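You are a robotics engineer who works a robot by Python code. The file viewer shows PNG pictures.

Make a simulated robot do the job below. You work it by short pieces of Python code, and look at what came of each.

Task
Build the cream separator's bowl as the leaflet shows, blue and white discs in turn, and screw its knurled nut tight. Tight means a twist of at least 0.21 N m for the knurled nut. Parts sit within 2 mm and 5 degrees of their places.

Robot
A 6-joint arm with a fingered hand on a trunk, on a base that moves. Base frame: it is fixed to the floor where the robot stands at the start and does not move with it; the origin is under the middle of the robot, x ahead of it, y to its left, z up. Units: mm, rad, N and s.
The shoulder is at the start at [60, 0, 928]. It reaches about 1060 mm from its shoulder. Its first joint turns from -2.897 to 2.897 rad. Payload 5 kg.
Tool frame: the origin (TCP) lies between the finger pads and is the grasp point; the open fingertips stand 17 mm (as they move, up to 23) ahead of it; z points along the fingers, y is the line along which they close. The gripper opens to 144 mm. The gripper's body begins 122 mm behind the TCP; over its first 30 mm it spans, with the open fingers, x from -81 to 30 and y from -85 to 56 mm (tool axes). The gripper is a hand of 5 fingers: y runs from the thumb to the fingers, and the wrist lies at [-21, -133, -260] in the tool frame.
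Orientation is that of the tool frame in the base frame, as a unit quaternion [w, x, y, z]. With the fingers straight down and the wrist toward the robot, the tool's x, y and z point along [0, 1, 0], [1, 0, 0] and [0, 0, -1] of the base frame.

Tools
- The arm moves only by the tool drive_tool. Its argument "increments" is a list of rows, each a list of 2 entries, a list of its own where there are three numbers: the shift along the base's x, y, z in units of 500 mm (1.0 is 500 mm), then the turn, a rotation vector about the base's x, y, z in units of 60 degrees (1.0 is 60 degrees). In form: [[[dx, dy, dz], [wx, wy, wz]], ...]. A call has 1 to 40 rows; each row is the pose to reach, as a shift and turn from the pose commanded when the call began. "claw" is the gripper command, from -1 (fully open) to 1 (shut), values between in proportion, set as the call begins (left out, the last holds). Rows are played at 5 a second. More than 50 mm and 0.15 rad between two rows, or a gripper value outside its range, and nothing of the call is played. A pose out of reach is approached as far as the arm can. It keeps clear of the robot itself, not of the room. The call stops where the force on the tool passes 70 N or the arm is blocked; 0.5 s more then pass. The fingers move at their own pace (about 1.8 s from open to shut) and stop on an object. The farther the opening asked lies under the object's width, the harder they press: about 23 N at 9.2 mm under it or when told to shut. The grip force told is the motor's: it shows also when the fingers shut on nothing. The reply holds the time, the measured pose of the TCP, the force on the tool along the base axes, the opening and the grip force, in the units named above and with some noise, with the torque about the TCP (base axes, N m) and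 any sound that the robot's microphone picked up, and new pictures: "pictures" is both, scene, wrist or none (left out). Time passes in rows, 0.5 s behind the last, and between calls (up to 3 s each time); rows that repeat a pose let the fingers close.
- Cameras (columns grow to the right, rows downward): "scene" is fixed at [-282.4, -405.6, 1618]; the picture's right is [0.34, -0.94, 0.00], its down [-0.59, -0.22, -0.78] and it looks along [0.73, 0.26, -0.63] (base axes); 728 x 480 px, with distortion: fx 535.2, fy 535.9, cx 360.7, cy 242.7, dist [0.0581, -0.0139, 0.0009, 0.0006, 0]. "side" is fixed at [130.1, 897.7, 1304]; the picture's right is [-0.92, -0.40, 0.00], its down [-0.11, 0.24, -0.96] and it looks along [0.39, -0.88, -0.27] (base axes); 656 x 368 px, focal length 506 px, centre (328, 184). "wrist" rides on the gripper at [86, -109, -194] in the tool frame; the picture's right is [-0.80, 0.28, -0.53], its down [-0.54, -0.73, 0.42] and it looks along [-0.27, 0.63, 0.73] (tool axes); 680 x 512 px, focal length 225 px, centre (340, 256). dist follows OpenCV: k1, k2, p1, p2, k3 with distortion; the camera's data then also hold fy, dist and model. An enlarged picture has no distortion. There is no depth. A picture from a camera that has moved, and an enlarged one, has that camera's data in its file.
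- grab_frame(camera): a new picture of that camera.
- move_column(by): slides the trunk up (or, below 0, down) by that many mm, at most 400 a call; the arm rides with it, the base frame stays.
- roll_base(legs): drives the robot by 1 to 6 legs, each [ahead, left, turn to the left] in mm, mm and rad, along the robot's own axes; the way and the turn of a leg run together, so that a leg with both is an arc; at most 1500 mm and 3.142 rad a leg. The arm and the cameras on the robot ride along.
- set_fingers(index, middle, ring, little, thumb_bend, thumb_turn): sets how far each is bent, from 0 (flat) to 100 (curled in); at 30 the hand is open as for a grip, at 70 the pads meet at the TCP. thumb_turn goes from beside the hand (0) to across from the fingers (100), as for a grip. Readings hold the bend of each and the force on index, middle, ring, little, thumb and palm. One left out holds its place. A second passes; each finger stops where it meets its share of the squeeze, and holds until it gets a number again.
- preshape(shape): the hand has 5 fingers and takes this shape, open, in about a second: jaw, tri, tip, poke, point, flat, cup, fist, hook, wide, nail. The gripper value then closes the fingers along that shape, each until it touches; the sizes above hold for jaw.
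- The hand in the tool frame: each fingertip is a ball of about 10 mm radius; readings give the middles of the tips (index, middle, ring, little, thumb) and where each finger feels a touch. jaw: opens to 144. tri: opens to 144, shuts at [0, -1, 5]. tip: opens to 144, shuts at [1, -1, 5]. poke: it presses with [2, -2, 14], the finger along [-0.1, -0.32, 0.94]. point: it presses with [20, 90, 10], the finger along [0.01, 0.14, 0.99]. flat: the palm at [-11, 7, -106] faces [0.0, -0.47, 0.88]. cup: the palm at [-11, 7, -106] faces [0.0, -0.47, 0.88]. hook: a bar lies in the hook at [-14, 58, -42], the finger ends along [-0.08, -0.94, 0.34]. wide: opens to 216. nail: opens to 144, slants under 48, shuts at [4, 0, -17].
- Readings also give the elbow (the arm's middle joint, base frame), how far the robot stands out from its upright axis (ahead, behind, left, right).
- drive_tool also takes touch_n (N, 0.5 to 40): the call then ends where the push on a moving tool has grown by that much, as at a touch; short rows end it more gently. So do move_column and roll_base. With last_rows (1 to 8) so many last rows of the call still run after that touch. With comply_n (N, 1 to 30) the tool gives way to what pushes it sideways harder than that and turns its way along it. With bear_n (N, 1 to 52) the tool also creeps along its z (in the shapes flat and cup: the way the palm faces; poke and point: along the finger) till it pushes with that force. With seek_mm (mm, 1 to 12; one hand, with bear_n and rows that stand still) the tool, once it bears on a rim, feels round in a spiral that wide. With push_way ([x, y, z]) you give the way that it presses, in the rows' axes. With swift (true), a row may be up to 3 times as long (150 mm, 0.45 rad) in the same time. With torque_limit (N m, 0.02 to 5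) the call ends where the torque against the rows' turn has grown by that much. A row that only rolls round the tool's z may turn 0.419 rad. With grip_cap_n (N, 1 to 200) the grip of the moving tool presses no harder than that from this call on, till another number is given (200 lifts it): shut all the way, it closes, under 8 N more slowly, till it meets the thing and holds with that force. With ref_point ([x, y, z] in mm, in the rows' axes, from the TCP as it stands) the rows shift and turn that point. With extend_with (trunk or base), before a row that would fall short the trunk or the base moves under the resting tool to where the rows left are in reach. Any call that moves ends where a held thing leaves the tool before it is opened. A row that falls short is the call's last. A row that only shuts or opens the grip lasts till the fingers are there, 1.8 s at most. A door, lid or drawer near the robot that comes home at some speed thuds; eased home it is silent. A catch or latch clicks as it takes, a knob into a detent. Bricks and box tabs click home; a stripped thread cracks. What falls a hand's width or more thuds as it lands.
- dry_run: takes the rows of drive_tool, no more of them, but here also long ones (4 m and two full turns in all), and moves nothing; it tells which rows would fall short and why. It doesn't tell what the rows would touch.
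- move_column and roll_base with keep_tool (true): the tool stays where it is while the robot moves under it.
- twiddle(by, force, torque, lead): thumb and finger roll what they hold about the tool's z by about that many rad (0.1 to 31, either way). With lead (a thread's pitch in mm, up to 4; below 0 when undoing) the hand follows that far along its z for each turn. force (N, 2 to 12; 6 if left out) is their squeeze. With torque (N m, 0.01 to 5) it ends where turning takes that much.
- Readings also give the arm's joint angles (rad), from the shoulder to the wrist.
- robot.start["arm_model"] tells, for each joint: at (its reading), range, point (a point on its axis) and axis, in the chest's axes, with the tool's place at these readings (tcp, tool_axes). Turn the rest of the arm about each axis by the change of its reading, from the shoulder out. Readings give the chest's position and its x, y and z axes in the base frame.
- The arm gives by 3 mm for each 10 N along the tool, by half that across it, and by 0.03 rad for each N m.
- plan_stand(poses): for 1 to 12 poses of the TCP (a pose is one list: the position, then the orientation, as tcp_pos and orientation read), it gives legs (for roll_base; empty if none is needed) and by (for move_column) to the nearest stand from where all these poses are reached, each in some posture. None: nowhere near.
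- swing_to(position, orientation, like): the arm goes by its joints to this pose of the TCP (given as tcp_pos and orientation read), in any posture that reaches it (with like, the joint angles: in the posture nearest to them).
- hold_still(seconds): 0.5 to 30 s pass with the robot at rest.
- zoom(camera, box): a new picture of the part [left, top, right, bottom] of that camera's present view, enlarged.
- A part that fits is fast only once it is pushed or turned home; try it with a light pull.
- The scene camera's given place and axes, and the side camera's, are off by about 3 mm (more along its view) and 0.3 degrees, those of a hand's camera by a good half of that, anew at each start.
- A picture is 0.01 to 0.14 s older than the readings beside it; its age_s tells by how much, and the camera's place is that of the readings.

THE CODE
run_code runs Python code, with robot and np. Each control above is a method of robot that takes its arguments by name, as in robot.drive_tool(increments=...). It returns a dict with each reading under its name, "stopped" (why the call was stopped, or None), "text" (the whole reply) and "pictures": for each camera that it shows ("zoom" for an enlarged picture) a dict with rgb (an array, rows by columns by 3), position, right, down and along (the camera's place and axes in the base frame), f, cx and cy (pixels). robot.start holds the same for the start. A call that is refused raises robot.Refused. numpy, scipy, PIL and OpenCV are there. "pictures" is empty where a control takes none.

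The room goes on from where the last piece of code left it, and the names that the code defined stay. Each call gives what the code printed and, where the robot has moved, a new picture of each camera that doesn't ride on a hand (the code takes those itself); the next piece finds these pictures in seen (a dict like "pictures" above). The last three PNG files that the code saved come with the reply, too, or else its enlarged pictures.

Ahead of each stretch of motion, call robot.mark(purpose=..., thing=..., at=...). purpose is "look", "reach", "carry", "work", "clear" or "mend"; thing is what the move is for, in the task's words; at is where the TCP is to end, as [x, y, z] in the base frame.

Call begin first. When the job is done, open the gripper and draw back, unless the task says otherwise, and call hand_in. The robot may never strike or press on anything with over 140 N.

Request:
begin()

```text
The code runs in /workdir/runs/start0.
time: 0.0
tcp_pos: [298.9, 245.2, 1123.3]
orientation: [0.0, 0.707, 0.707, 0.001]
contact_force: [0.4, -0.5, 0.4]
torque: [-0.01, 0.02, 0.0]
finger_gap: 143.6
grip_force: 0.1
shape: jaw
bend: [30.0, 30.0, 30.0, 30.0, 30.0, 97.0]
finger forces: [0.0, 0.0, 0.1, 0.0, 0.1, 0.0]
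fingertips: [[9.5, 80.7, 5.5], [-15.4, 82.0, 5.8], [-38.9, 82.9, 0.4], [-60.6, 80.2, -26.0], [-0.9, -83.0, 2.4]]
joint angles: [-1.131, -0.525, 0.0, 1.866, -1.147, 1.817, 0.511]
elbow: [-2.0, -128.8, 1252.4]
trunk travel left (down, up): [-337.0, 253.0]
robot x, y, heading: [-1.1, -0.5, 0.0]
stands out: [406.0, 319.0, 350.0, 319.0]
chest position: [-0.6, 0.5, 926.9]
chest axes: [[1.0, 0.0, 0.0001], [0.0, 1.0, -0.0006], [-0.0001, 0.0006, 1.0]]
at 0 s; pictures: scene, side
```

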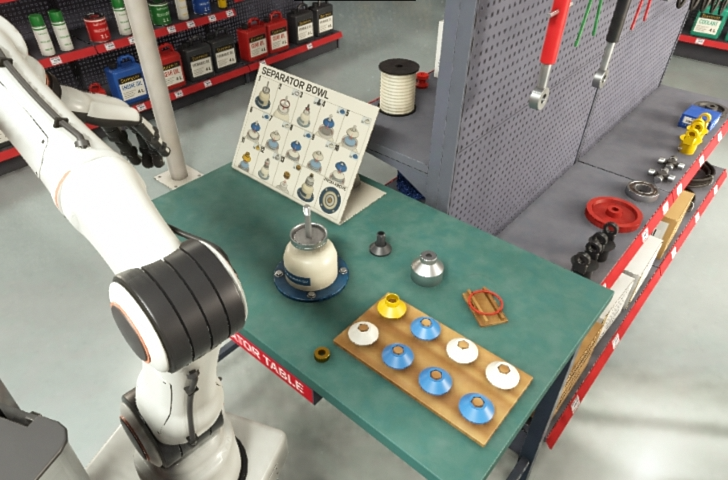

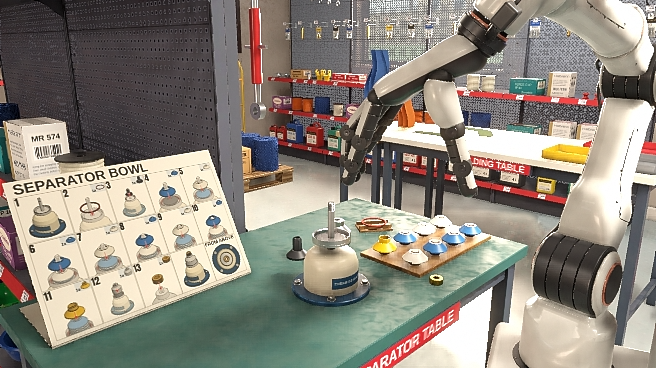

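```python
from PIL import Image
import cv2, json
def sv(p,name):
    Image.fromarray(p['rgb']).save(name)
print(robot.start.keys())
print(robot.start['arm_model'])
r=robot.zoom(camera='side',box=[0,140,260,350]); sv(r['pictures']['zoom'],'a.png')
print(r['pictures']['zoom']['rgb'].shape, {k:v for k,v in r['pictures']['zoom'].items() if k!='rgb'})
r=robot.zoom(camera='scene',box=[225,55,385,230]); sv(r['pictures']['zoom'],'b.png')
r=robot.zoom(camera='scene',box=[260,190,560,460]); sv(r['pictures']['zoom'],'c.png')
```

```text
dict_keys(['stopped', 'text', 'time', 'tcp_pos', 'orientation', 'contact_force', 'torque', 'finger_gap', 'grip_force', 'shape', 'bend', 'finger forces', 'fingertips', 'joint angles', 'elbow', 'trunk travel left (down, up)', 'robot x, y, heading', 'stands out', 'chest position', 'chest axes', 'pictures', 'arm_model'])
{'at': [-1.13062, -0.52604, 0.0, 1.86593, -1.14755, 1.81741, 0.51103], 'range': [[-2.86234, 2.86234], [-1.46608, 2.05949], [0.0, 0.0], [0.03491, 2.56563], [-2.86234, 2.86234], [-2.86234, 2.86234], [-3.00197, 3.00197]], 'point': [[60.1, -0.5, -171.4], [60.1, -0.6, 0.2], [37.4, -48.9, 92.0], [-1.1, -130.9, 325.7], [49.6, -23.4, 393.9], [165.3, 222.2, 457.9], [207.4, 222.3, 402.0]], 'axis': [[-0.0001, 0.0006, -1.0], [-0.9046, 0.4262, 0.0004], [0.0, 0.0, 0.0], [-0.9046, 0.4262, 0.0004], [0.4149, 0.8805, 0.2293], [-0.0374, 0.7559, -0.6536], [0.6016, 0.0007, -0.7988]], 'slides': [False, False, False, False, False, False, False], 'tcp': [298.6, 243.8, 197.7], 'tool_axes': [[0.0, 1.0, 0.0009], [1.0, 0.0, -0.0002], [-0.0002, 0.0009, -1.0]]}
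(368, 656, 3) {'position': array([ 130.1,  897.7, 1304. ]), 'right': array([-0.9153, -0.4029,  0.    ]), 'down': array([-0.1076,  0.2445, -0.9637]), 'along': array([ 0.3882, -0.882 , -0.2671]), 'f': 885.9, 'cx': 574.8, 'cy': 77.1, 'age_s': 0.062}
at 0 s; pictures: a.png, b.png, c.png
```

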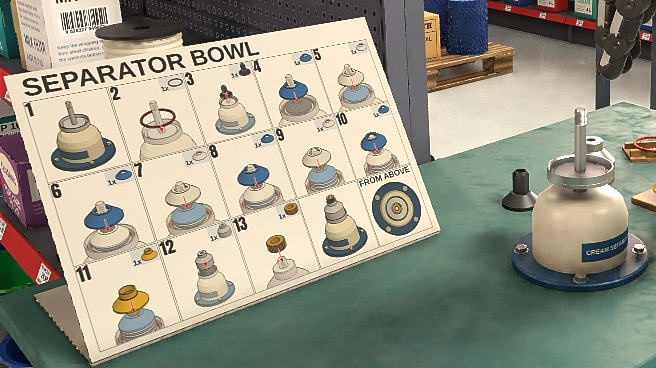

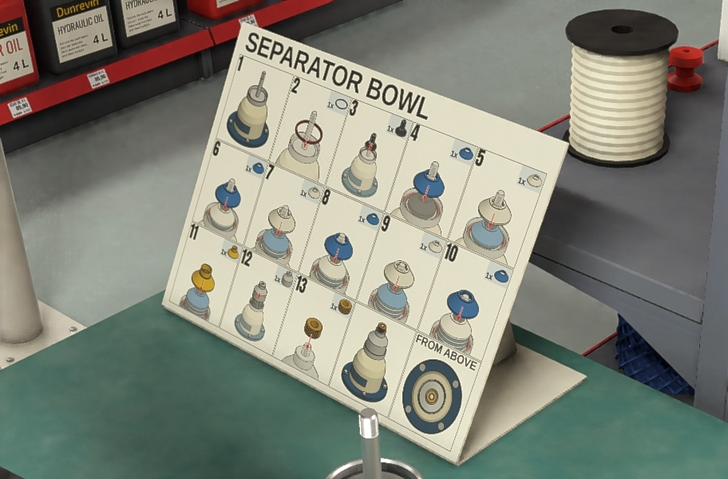

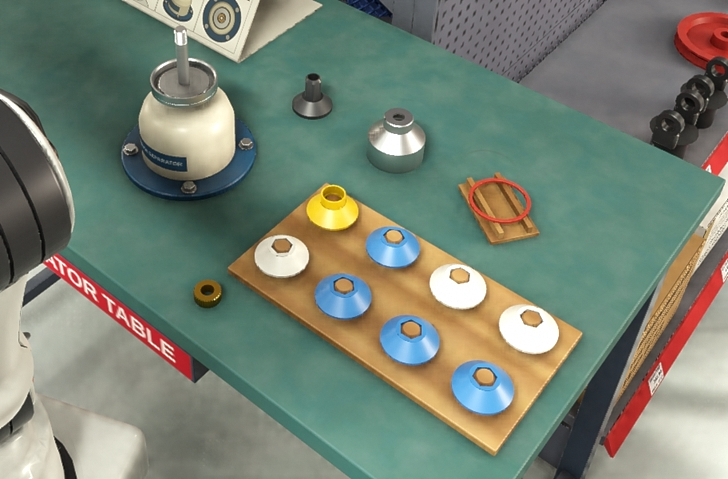

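```python
def Z(cam,box,name=None):
    r=robot.zoom(camera=cam,box=box); p=r['pictures']['zoom']
    if name: sv(p,name)
    return p
a=Z('scene',[245,70,325,130],'a.png')
b=Z('scene',[300,90,380,160],'b.png')
c=Z('scene',[230,110,310,190],'c.png')
```

```text
at 0 s; pictures: a.png, b.png, c.png
```

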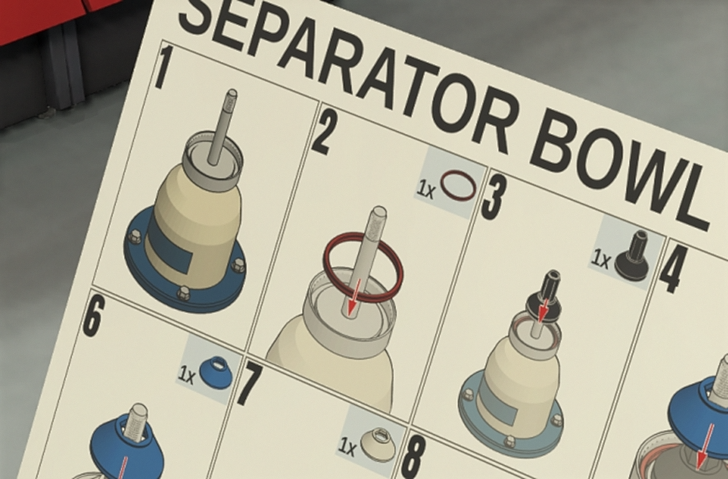

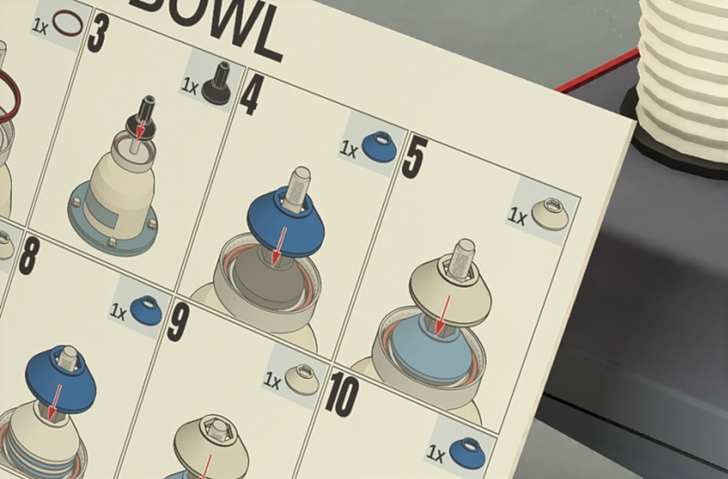

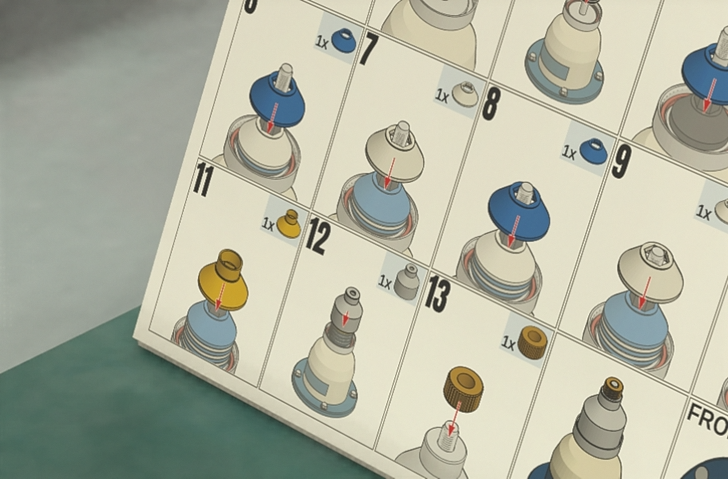

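```python
a=Z('scene',[275,140,365,220],'a.png')
b=Z('side',[10,175,130,245],'b.png')
c=Z('side',[110,155,230,225],'c.png')
```

```text
at 0 s; pictures: a.png, b.png, c.png
```

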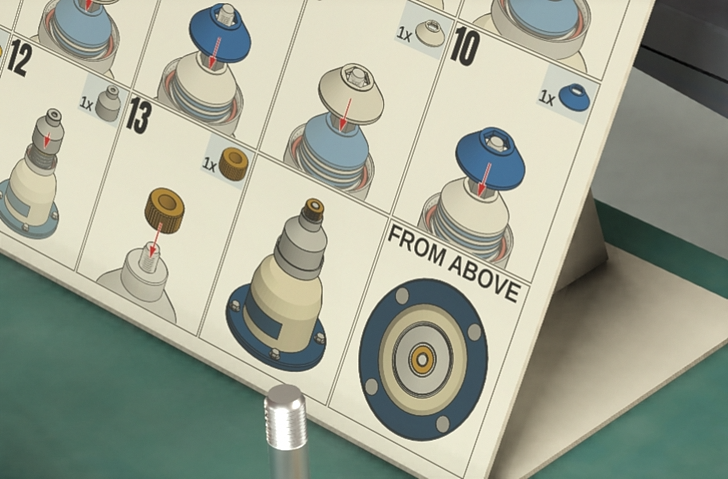

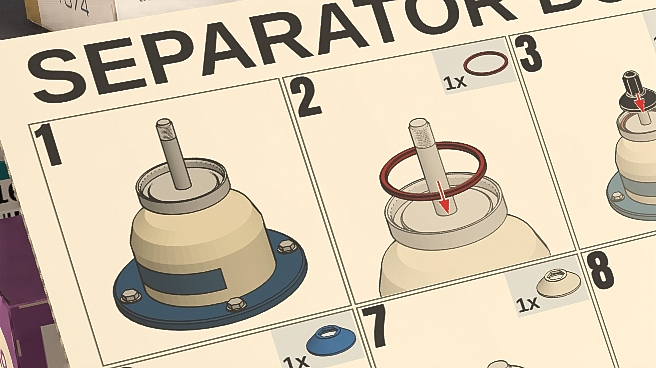

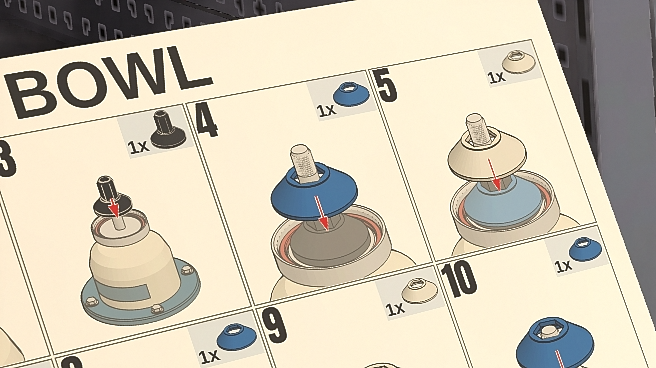

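```python
a=Z('scene',[265,200,365,305],'a.png')
b=Z('scene',[355,222,455,290],'b.png')
c=Z('scene',[440,275,530,335],'c.png')
```

```text
at 0 s; pictures: a.png, b.png, c.png
```

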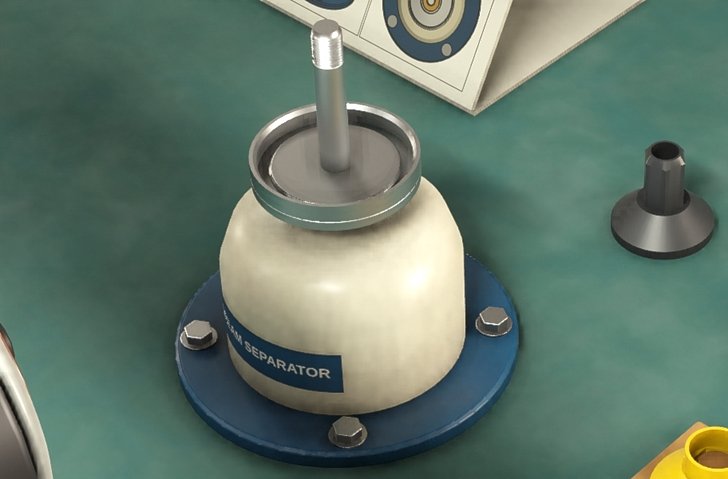

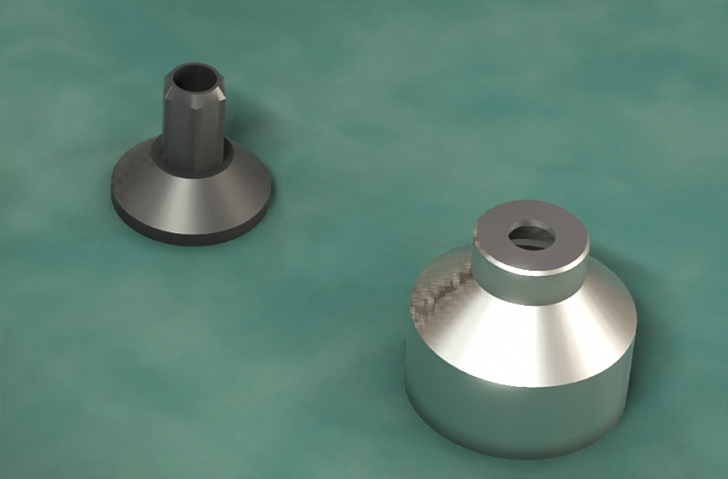

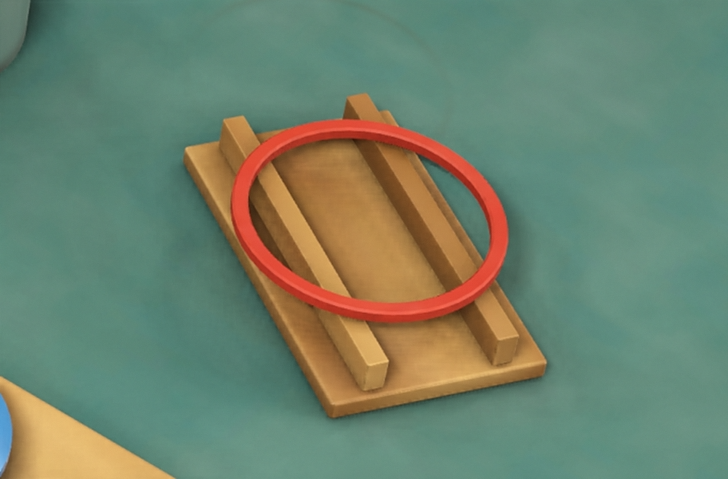

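```python
a=Z('side',[275,195,385,310],'a.png')
b=Z('side',[345,205,445,275],'b.png')
c=Z('side',[395,205,500,290],'c.png')
```

```text
at 0 s; pictures: a.png, b.png, c.png
```

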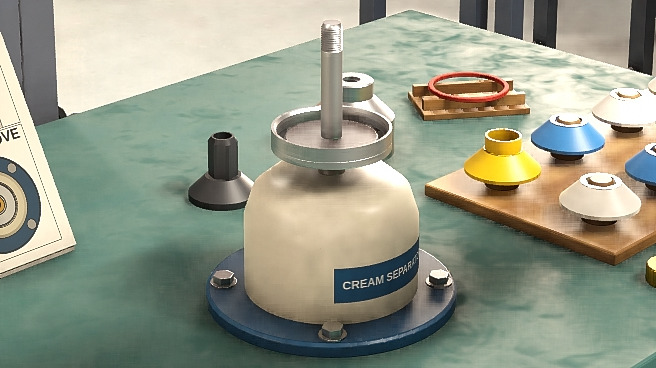

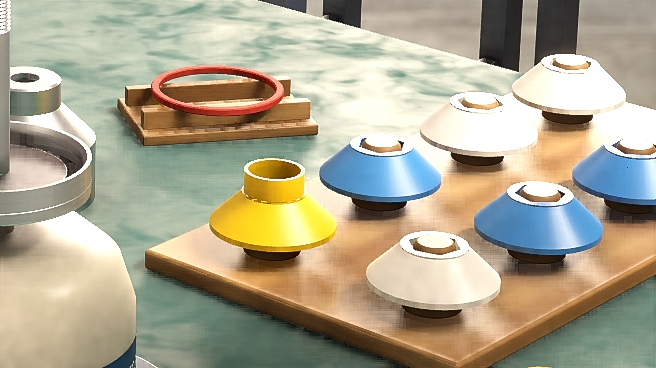

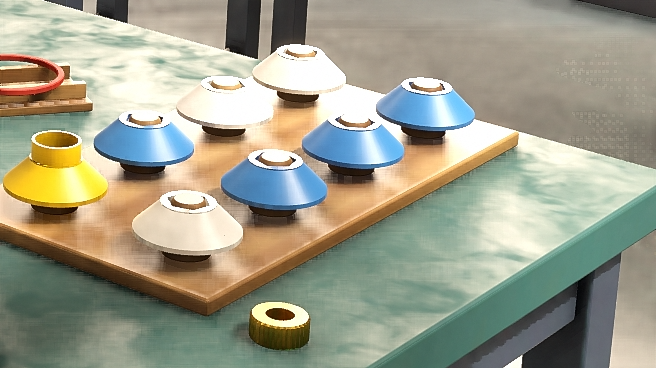

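```python
def ray(p,u,v):
    d=p['along']+p['right']*(u-p['cx'])/p['f']+p['down']*(v-p['cy'])/p.get('fy',p['f'])
    return d/np.linalg.norm(d)
def proj(p,X):
    X=np.asarray(X,float)-p['position']
    z=X@p['along']
    return np.stack([p['cx']+p['f']*(X@p['right'])/z,p['cy']+p.get('fy',p['f'])*(X@p['down'])/z],-1)
def onz(p,u,v,z):
    d=ray(p,u,v); return p['position']+d*(z-p['position'][2])/d[2]
def tri(obs):
    A=np.zeros((3,3));b=np.zeros(3)
    for p,u,v in obs:
        d=ray(p,u,v);M=np.eye(3)-np.outer(d,d);A+=M;b+=M@p['position']
    X=np.linalg.solve(A,b)
    return X,[float(np.linalg.norm(np.cross(ray(p,u,v),X-p['position']))) for p,u,v in obs]
def ZC(cam,u,v,k=6,name=None):
    W,H=(728,480) if cam=='scene' else (656,368) if cam=='side' else (680,512)
    w,h=W/k/2,H/k/2
    return Z(cam,[u-w,v-h,u+w,v+h],name)
S0={}
S0['bowl_sc']=ZC('scene',309,230,8,'a.png')
S0['bowl_sd']=ZC('side',331,225,6.5,'b.png')
S0['nut_sc']=ZC('scene',340,345,8,'c.png')
for k,p in S0.items(): print(k,{a:b for a,b in p.items() if a!='rgb'})
print({a:b for a,b in robot.start['pictures']['scene'].items() if a!='rgb'})
```

```text
bowl_sc {'position': array([-282.4, -405.6, 1618. ]), 'right': array([ 0.3409, -0.9401,  0.    ]), 'down': array([-0.5936, -0.2153, -0.7754]), 'along': array([ 0.729 ,  0.2643, -0.6315]), 'f': 4280.4, 'cx': 777.0, 'cy': 340.8, 'age_s': 0.093}
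bowl_sd {'position': array([ 130.1,  897.7, 1304. ]), 'right': array([-0.9153, -0.4029,  0.    ]), 'down': array([-0.1076,  0.2445, -0.9637]), 'along': array([ 0.3882, -0.882 , -0.2671]), 'f': 3283.5, 'cx': 308.5, 'cy': -82.3, 'age_s': 0.062}
nut_sc {'position': array([-282.4, -405.6, 1618. ]), 'right': array([ 0.3409, -0.9401,  0.    ]), 'down': array([-0.5936, -0.2153, -0.7754]), 'along': array([ 0.729 ,  0.2643, -0.6315]), 'f': 4289.7, 'cx': 529.2, 'cy': -576.8, 'age_s': 0.093}
{'position': array([-282.4, -405.6, 1618. ]), 'right': array([ 0.3409, -0.9401,  0.    ]), 'down': array([-0.5936, -0.2153, -0.7754]), 'along': array([ 0.729 ,  0.2643, -0.6315]), 'f': 535.2, 'cx': 360.7, 'cy': 242.7, 'fy': 535.9, 'dist': array([ 0.0581, -0.0139,  0.0009,  0.0006,  0.    ]), 'model': 'radial', 'age_s': 0.093}
at 0 s; pictures: a.png, b.png, c.png
```

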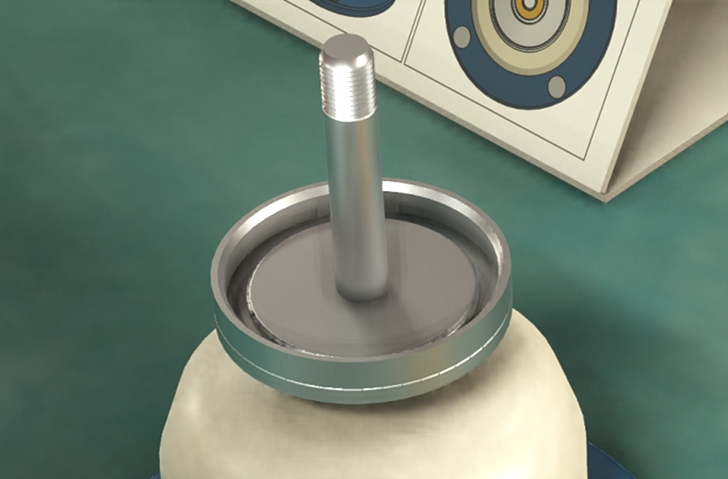

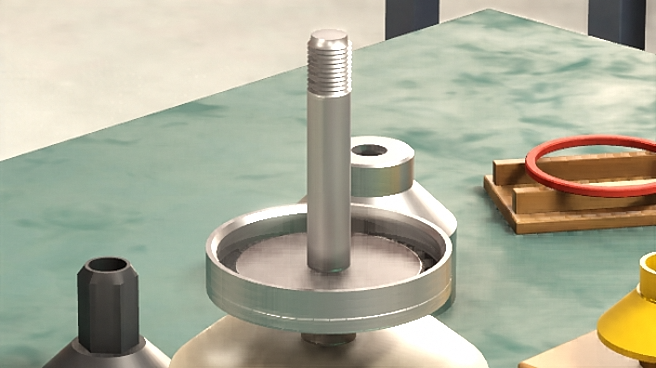

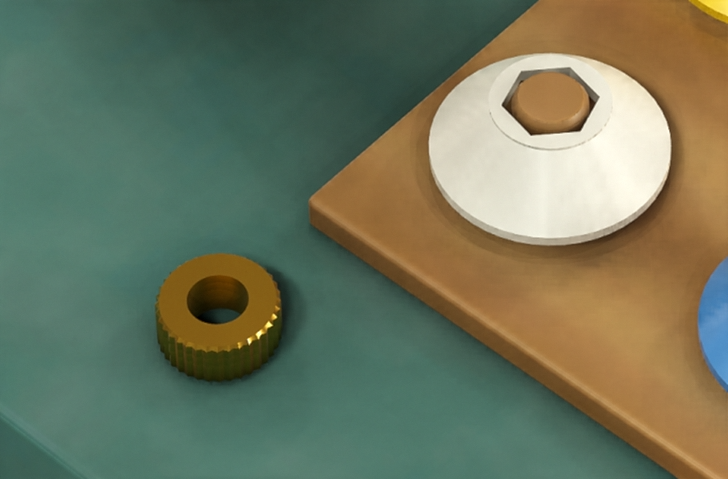

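```python
print('spindle top',tri([(S0['bowl_sc'],345.5,47),(S0['bowl_sd'],329,35)]))
print('rim centre',tri([(S0['bowl_sc'],361.5,271),(S0['bowl_sd'],329,247)]))
S0['d1_sc']=ZC('scene',405,325,7,'a.png')
S0['d2_sc']=ZC('scene',480,385,6,'b.png')
S0['d3_sc']=ZC('scene',415,368,7,'c.png')
S0['d1_sd']=ZC('side',400,248,8)
S0['d2_sd']=ZC('side',450,235,8)
S0['nut_sd']=ZC('side',430,272,8)
S0['ring_sd']=ZC('side',372,225,8)
S0['dist_sd']=ZC('side',297,248,8)
S0['ring_sc']=ZC('scene',485,303,8)
S0['dist_sc']=ZC('scene',380,243,8)
S0['hood_sc']=ZC('scene',427,268,8)
```

```text
spindle top (array([ 5.16709635e+02, -1.64528993e-01,  9.92858775e+02]), [2.5569813467081803, 2.556981346707901])
rim centre (array([ 5.16183498e+02, -3.62296403e-01,  9.21768435e+02]), [3.1497642154234886, 3.1497642154233803])
at 0 s; pictures: a.png, b.png, c.png
```

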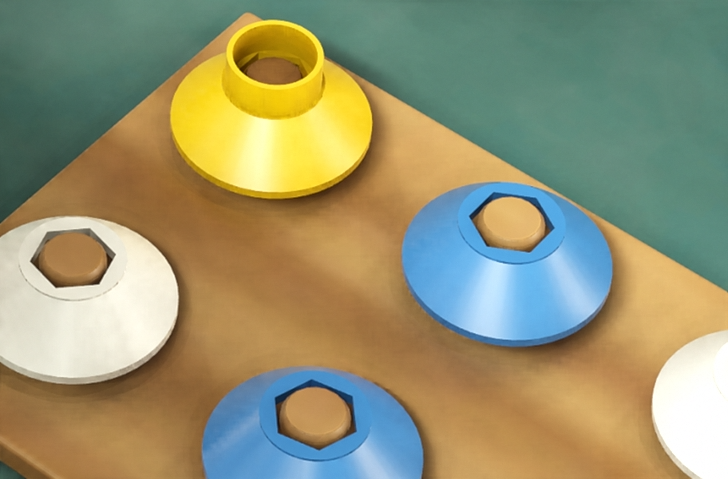

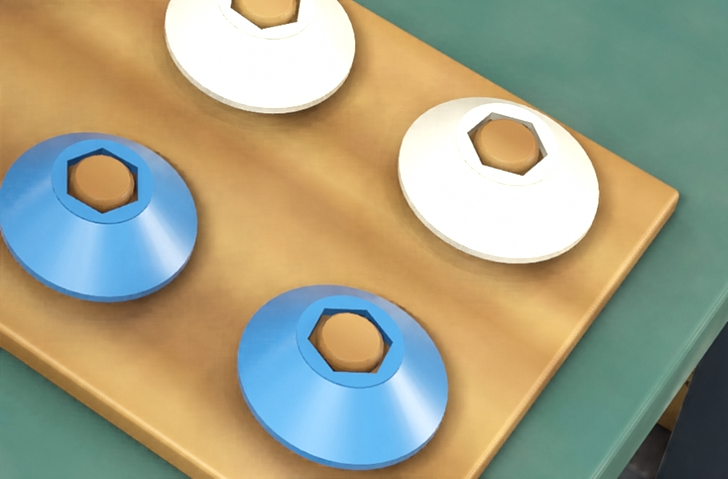

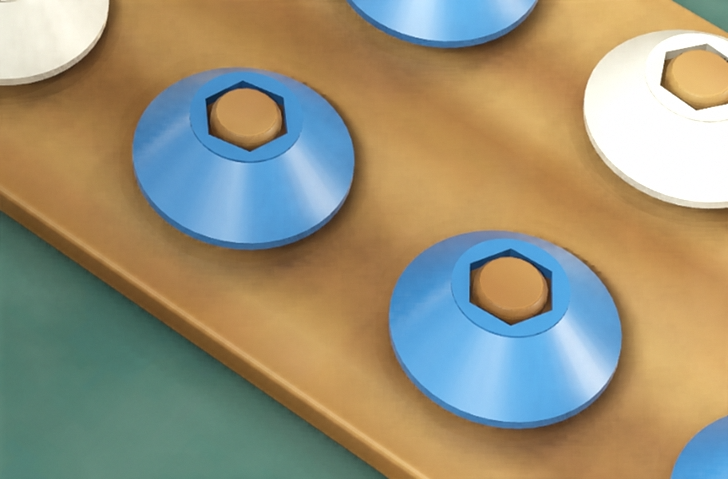

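```python
sv(S0['d1_sd'],'a.png');sv(S0['d2_sd'],'b.png');sv(S0['nut_sd'],'c.png')
```

```text
at 0 s; pictures: a.png, b.png, c.png
```

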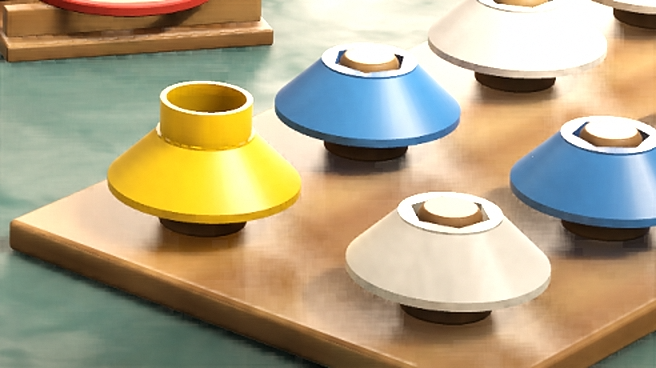

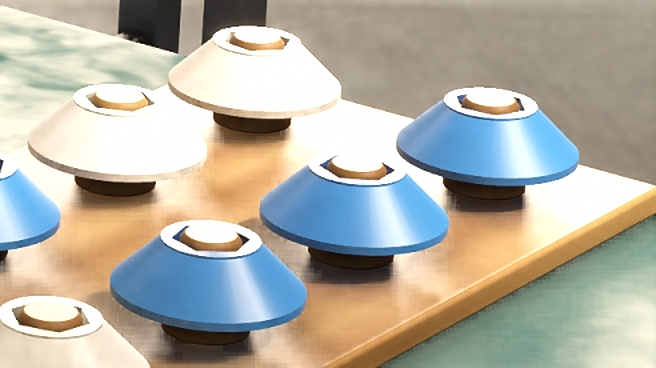

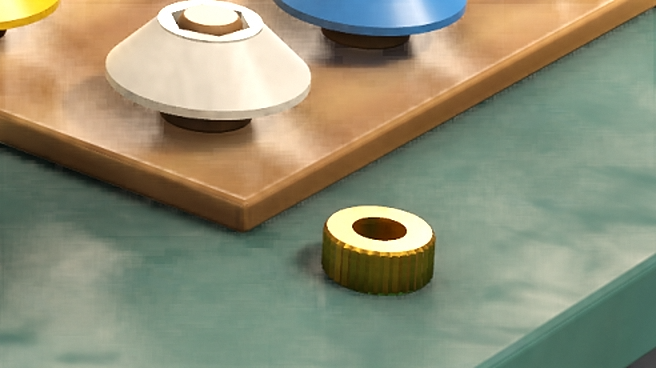

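```python
sv(S0['ring_sd'],'a.png');sv(S0['ring_sc'],'b.png');sv(S0['dist_sd'],'c.png')
```

```text
at 0 s; pictures: a.png, b.png, c.png
```

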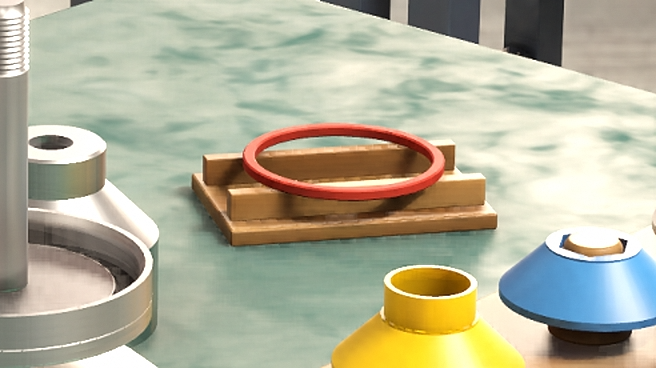

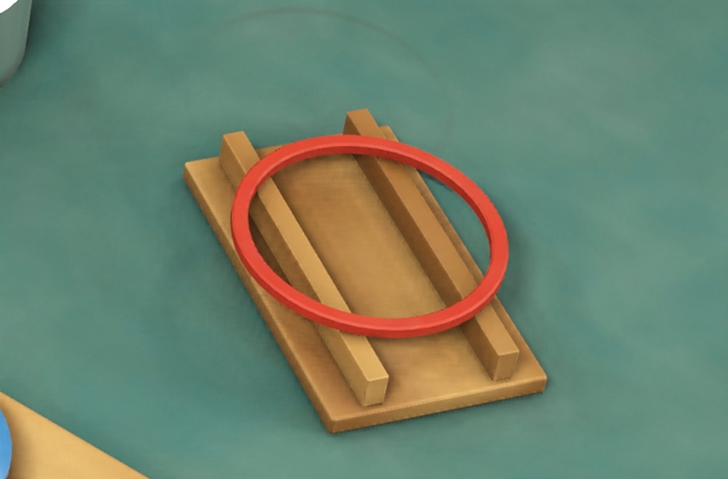

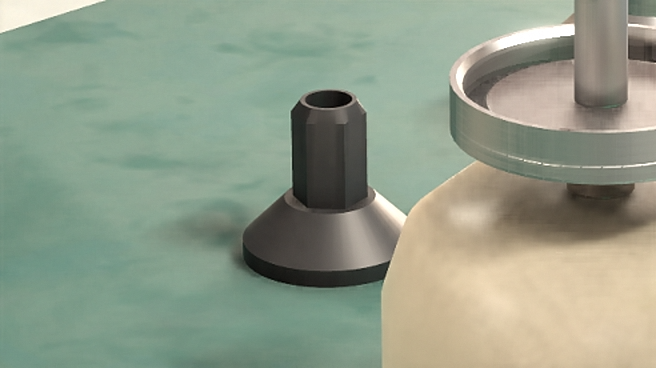

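```python
sv(S0['dist_sc'],'a.png');sv(S0['hood_sc'],'b.png')
w=robot.grab_frame(camera='wrist'); W0=w['pictures']['wrist']; sv(W0,'c.png')
print({a:b for a,b in W0.items() if a!='rgb'})
```

```text
{'position': array([ 189.9,  331. , 1318.2]), 'right': array([ 0.2851, -0.7966,  0.533 ]), 'down': array([-0.7249, -0.543 , -0.4237]), 'along': array([ 0.627 , -0.2656, -0.7324]), 'f': 225.4, 'cx': 340.0, 'cy': 256.0, 'age_s': 0.028}
at 0 s; pictures: a.png, b.png, c.png
```

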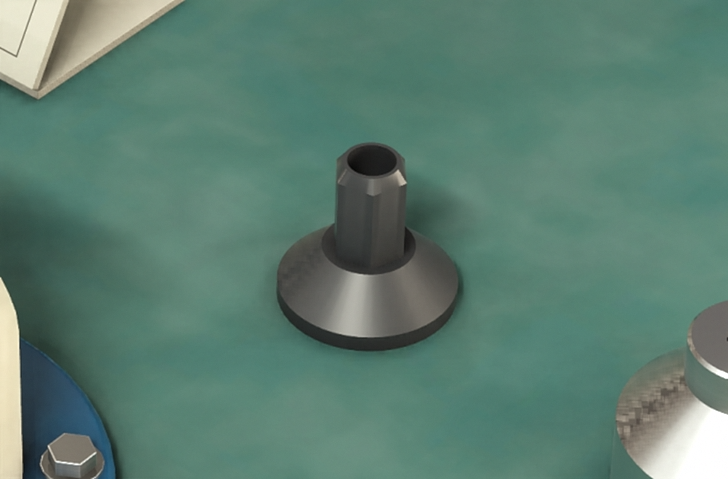

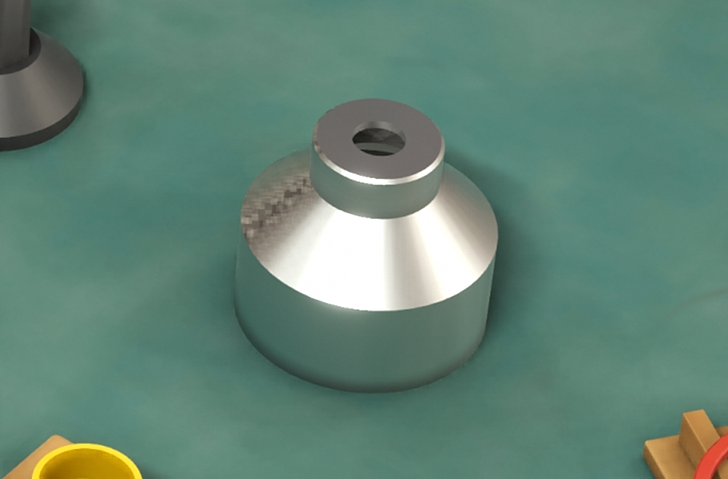

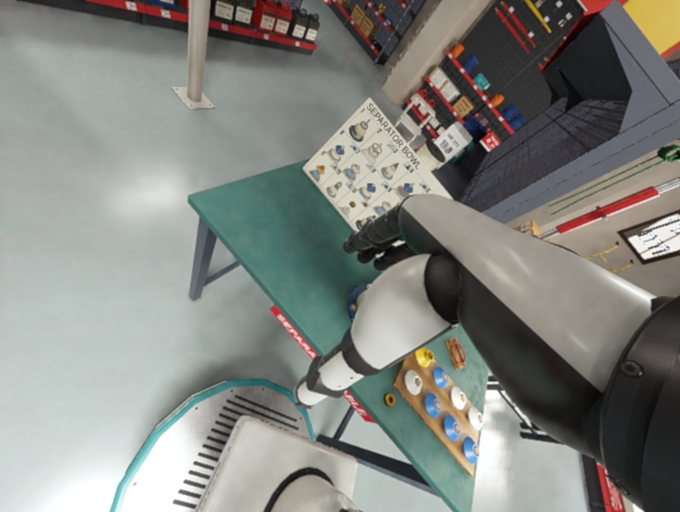

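```python
np.set_printoptions(precision=2,suppress=True,linewidth=160)
OBS={
'spindle':[('bowl_sc',345.5,47),('bowl_sd',329,35)],
'rim':[('bowl_sc',361.5,271),('bowl_sd',329,247)],
'dist':[('dist_sc',372,160),('dist_sd',327,99)],
'hood':[('hood_sc',379,138),('ring_sd',51,142)],
'ring':[('ring_sc',370,235),('ring_sd',344,161)],
'Y':[('d1_sc',275,53),('d1_sd',206,98)],
'W1':[('nut_sc',551,97),('d1_sd',450,208)],
'Bf':[('d1_sc',511,219),('d1_sd',369,54)],
'B2':[('d3_sc',247,112),('d2_sd',212,234)],
'B3':[('d3_sc',511,284),('d2_sd',357,163)],
'B4':[('d2_sc',350,338),('d2_sd',490,97)],
'W4':[('d2_sc',507,141),('d2_sd',257,35)],
'W3':[('d3_sc',700,73),('d2_sd',119,94)],
'nut':[('nut_sc',218,299),('nut_sd',379,229)],
'boardc':[('nut_sc',310,203),('nut_sd',246,204)],
}
P0={}
for k,o in OBS.items():
    X,e=tri([(S0[n],u,v) for n,u,v in o]); P0[k]=X; print(k,X,np.round(e,1))
S0['hand_sd']=ZC('side',410,160,4,'a.png')
S0['hand_sc']=ZC('scene',135,135,6,'b.png')
S0['w1']=ZC('wrist',435,400,4,'c.png')
```

```text
spindle [516.71  -0.16 992.86] [2.6 2.6]
rim [516.18  -0.36 921.77] [3.1 3.1]
dist [ 656.4  -116.16  851.75] [3.1 3.1]
hood [ 603.53 -242.73  863.23] [3.1 3.1]
ring [ 549.39 -381.24  818.73] [3.5 3.5]
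Y [ 462.87 -204.09  851.22] [3.2 3.2]
W1 [ 378.98 -172.7   841.87] [3.5 3.5]
Bf [ 433.05 -282.65  842.04] [3.8 3.8]
B2 [ 349.24 -251.5   841.8 ] [3.4 3.4]
B3 [ 319.81 -330.02  841.44] [3.8 3.8]
B4 [ 290.32 -408.43  841.64] [4.1 4.1]
W4 [ 373.96 -439.7   841.62] [3.9 3.9]
W3 [ 403.53 -360.9   841.88] [3.9 3.9]
nut [ 315.32 -111.73  814.48] [3.7 3.7]
boardc [ 353.45 -119.68  810.72] [3.9 3.9]
at 0 s; pictures: a.png, b.png, c.png
```

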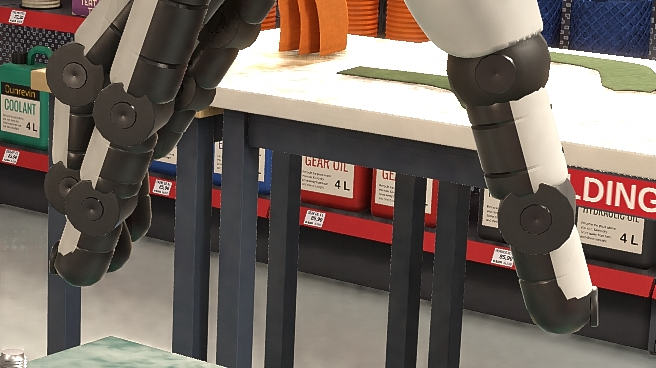

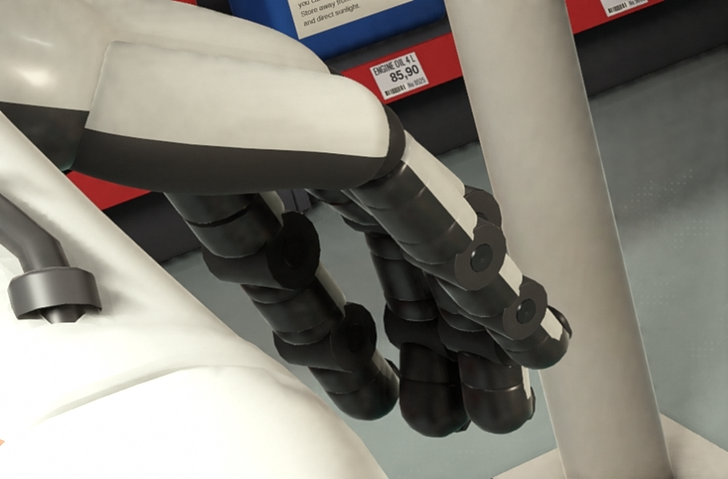

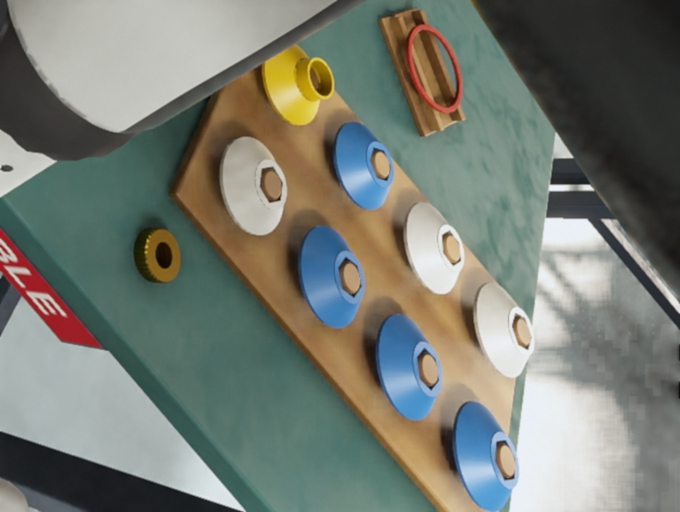

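```python
from scipy.spatial.transform import Rotation as Rot
def q2R(q): return Rot.from_quat([q[1],q[2],q[3],q[0]]).as_matrix()
def R2q(R):
    q=Rot.from_matrix(R).as_quat(); return [q[3],q[0],q[1],q[2]]
def circ(c,r,n=90,R=np.eye(3)):
    t=np.linspace(0,2*np.pi,n,endpoint=False)
    return np.asarray(c,float)+(R@np.stack([r*np.cos(t),r*np.sin(t),0*t])).T
def over(p,curves=(),balls=(),name=None,scale=2,crop=None,col=(255,0,255)):
    im=p['rgb'].copy()
    im=cv2.resize(im,None,fx=scale,fy=scale,interpolation=cv2.INTER_CUBIC)
    for C in curves:
        uv=proj(p,C)*scale-0.5
        for a in uv: cv2.circle(im,(int(round(a[0]*16)),int(round(a[1]*16))),14,col,-1,cv2.LINE_AA,4)
    for c,r in balls:
        a=proj(p,c)*scale-0.5; d=(np.asarray(c)-p['position'])@p['along']
        cv2.circle(im,(int(a[0]*16),int(a[1]*16)),int(r*p['f']/d*scale*16),(0,255,0),1,cv2.LINE_AA,4)
        cv2.circle(im,(int(a[0]*16),int(a[1]*16)),24,(0,255,0),-1,cv2.LINE_AA,4)
    if crop is not None:
        l,t,r,b=[int(x*scale) for x in crop]; im=im[max(t,0):b,max(l,0):r]
    if name: Image.fromarray(im).save(name)
    return im
st=robot.start
R0=q2R(st['orientation']); T0=np.array(st['tcp_pos'])
tips=np.array(st['fingertips'])@R0.T+T0
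print(tips)
S0['w2']=ZC('wrist',330,330,2.6)
over(S0['hand_sd'],balls=[(t,10) for t in tips],name='a.png')
over(S0['hand_sc'],balls=[(t,10) for t in tips],name='b.png')
over(S0['w2'],balls=[(t,10) for t in tips],name='c.png')
```

```text
[[ 379.61  254.71 1117.93]
 [ 380.91  229.81 1117.59]
 [ 381.8   206.3  1122.96]
 [ 379.06  184.56 1149.33]
 [ 215.9   244.3  1120.78]]
at 0 s; pictures: a.png, b.png, c.png
```

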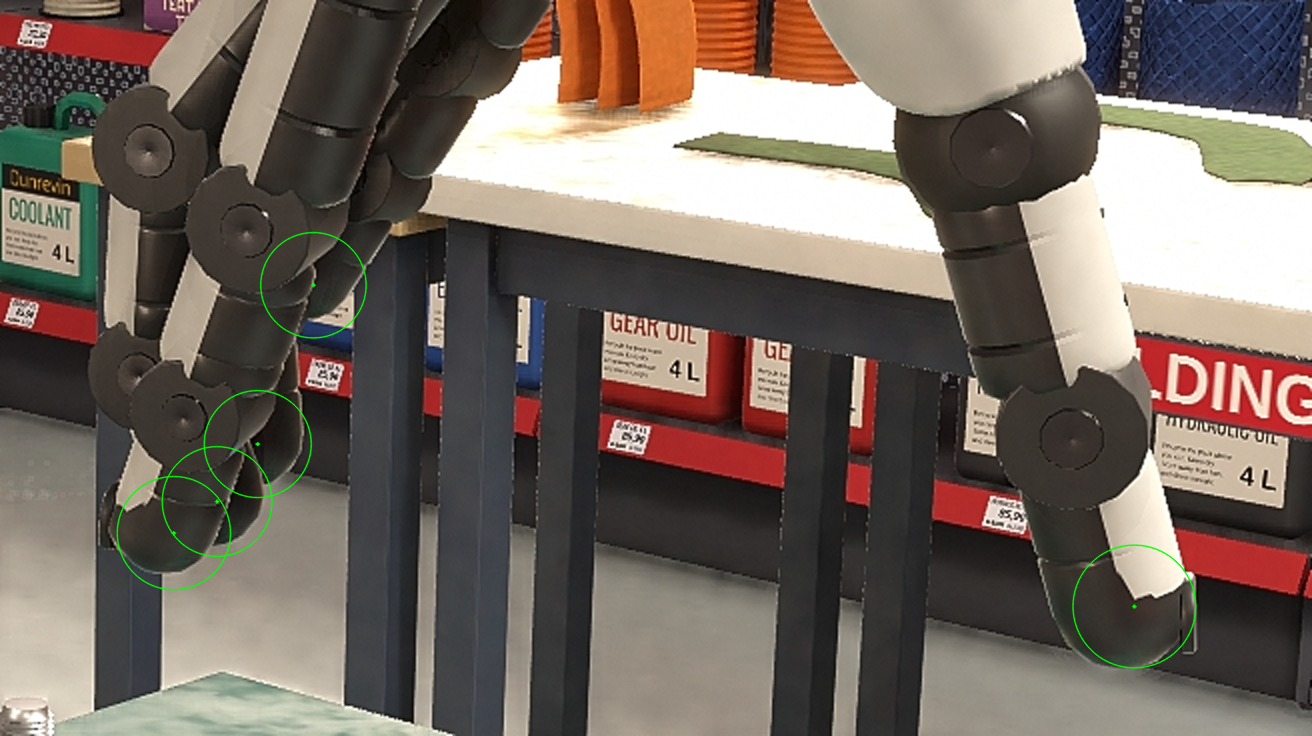

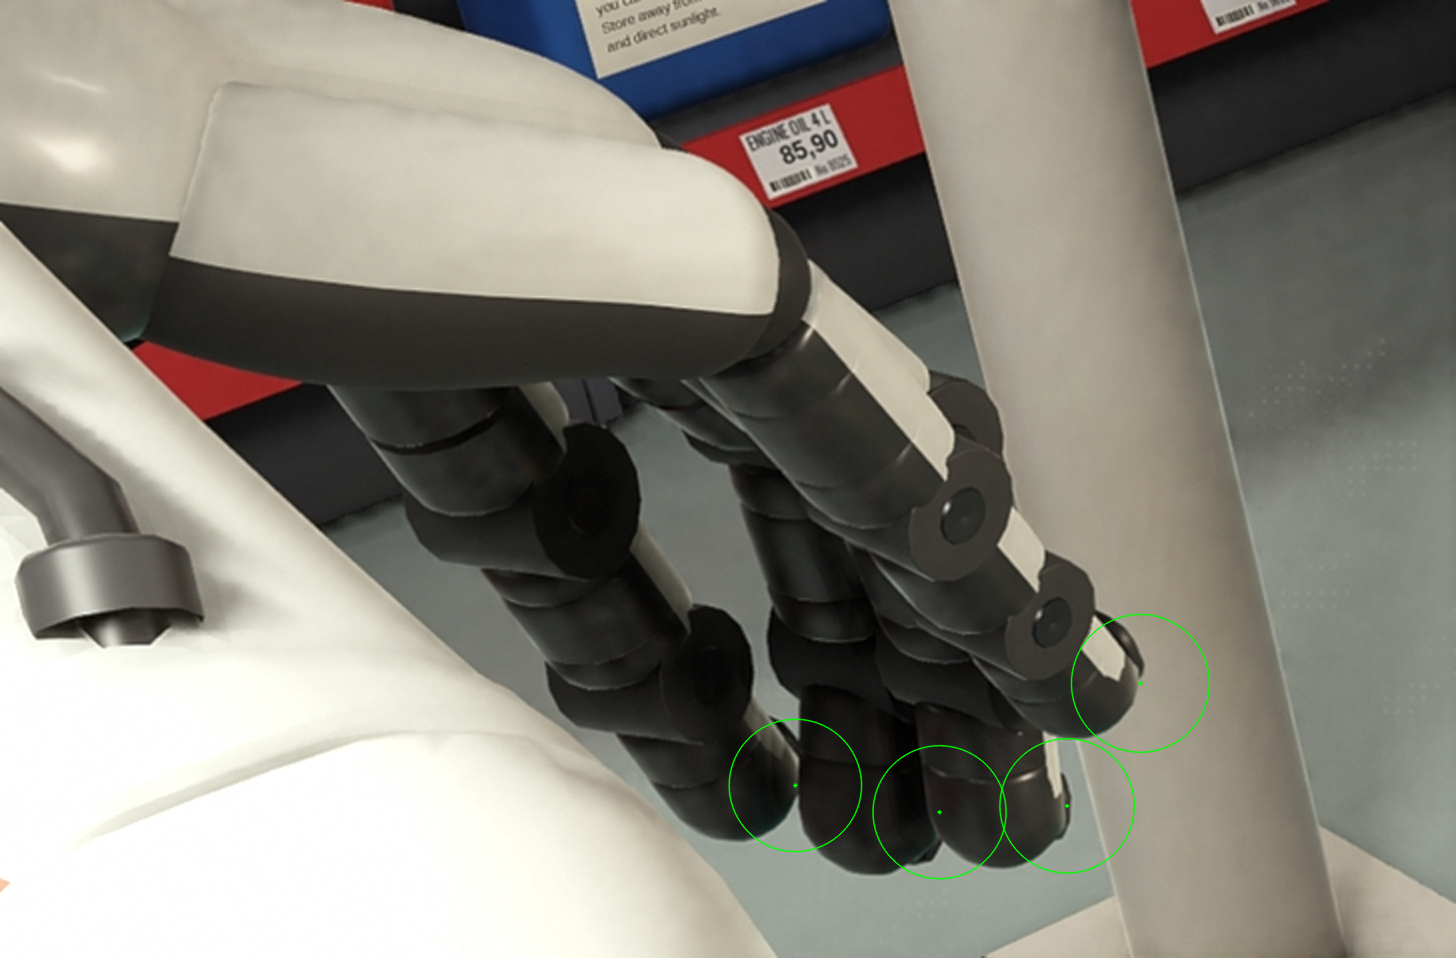

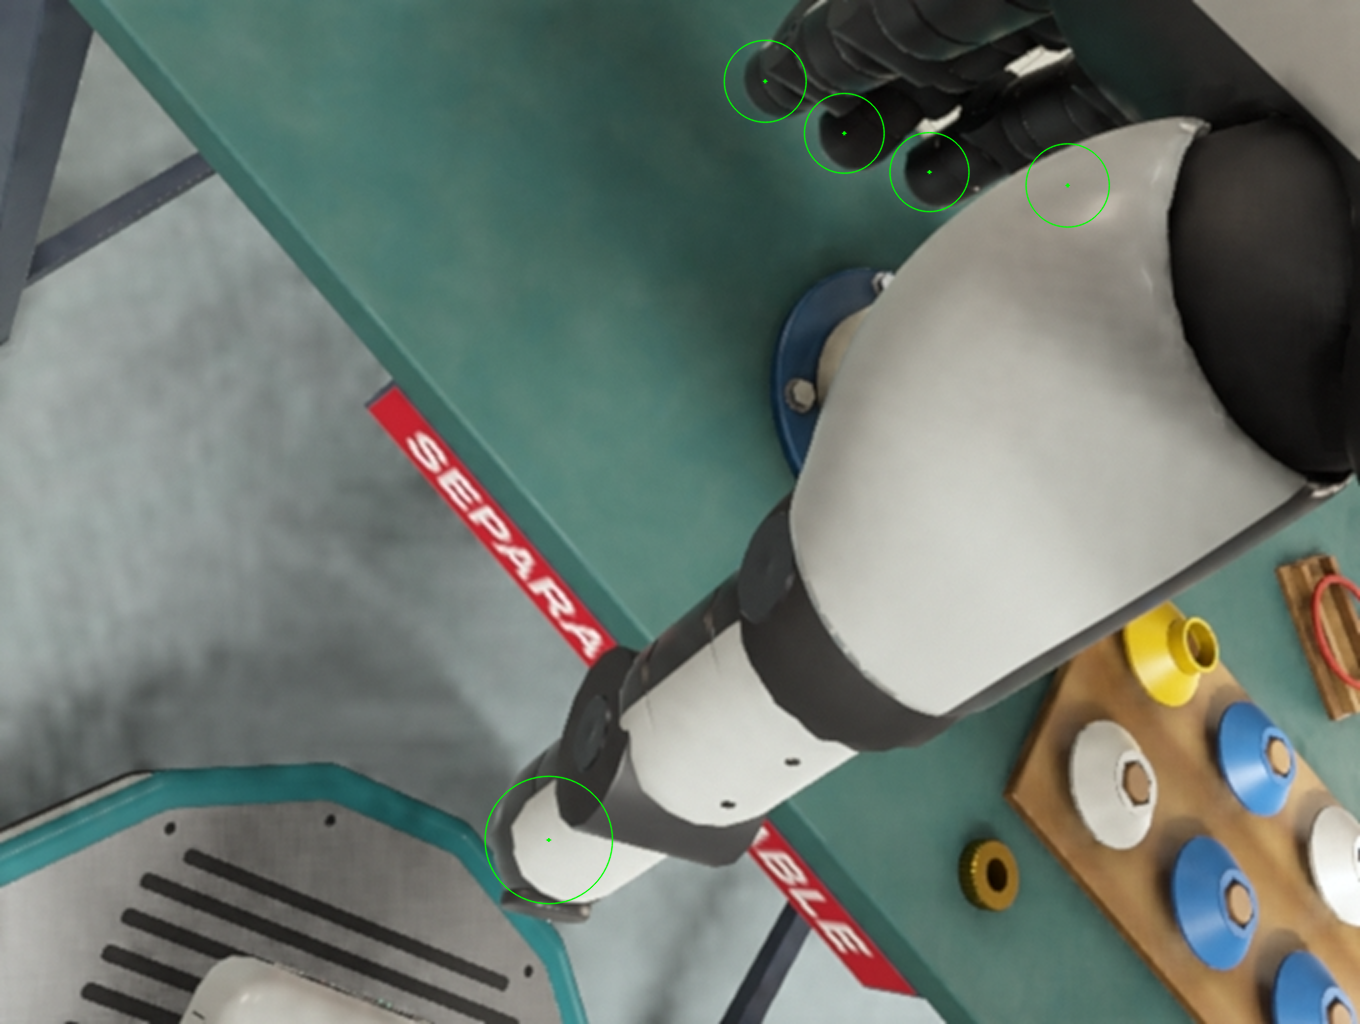

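```python
S0['leaf_sc']=Z('scene',[220,55,400,230],'a.png')
S0['leaf_sd']=Z('side',[0,140,270,355],'b.png')
S0['w3']=Z('wrist',[290,85,470,235],'c.png')
```

```text
at 0 s; pictures: a.png, b.png, c.png
```

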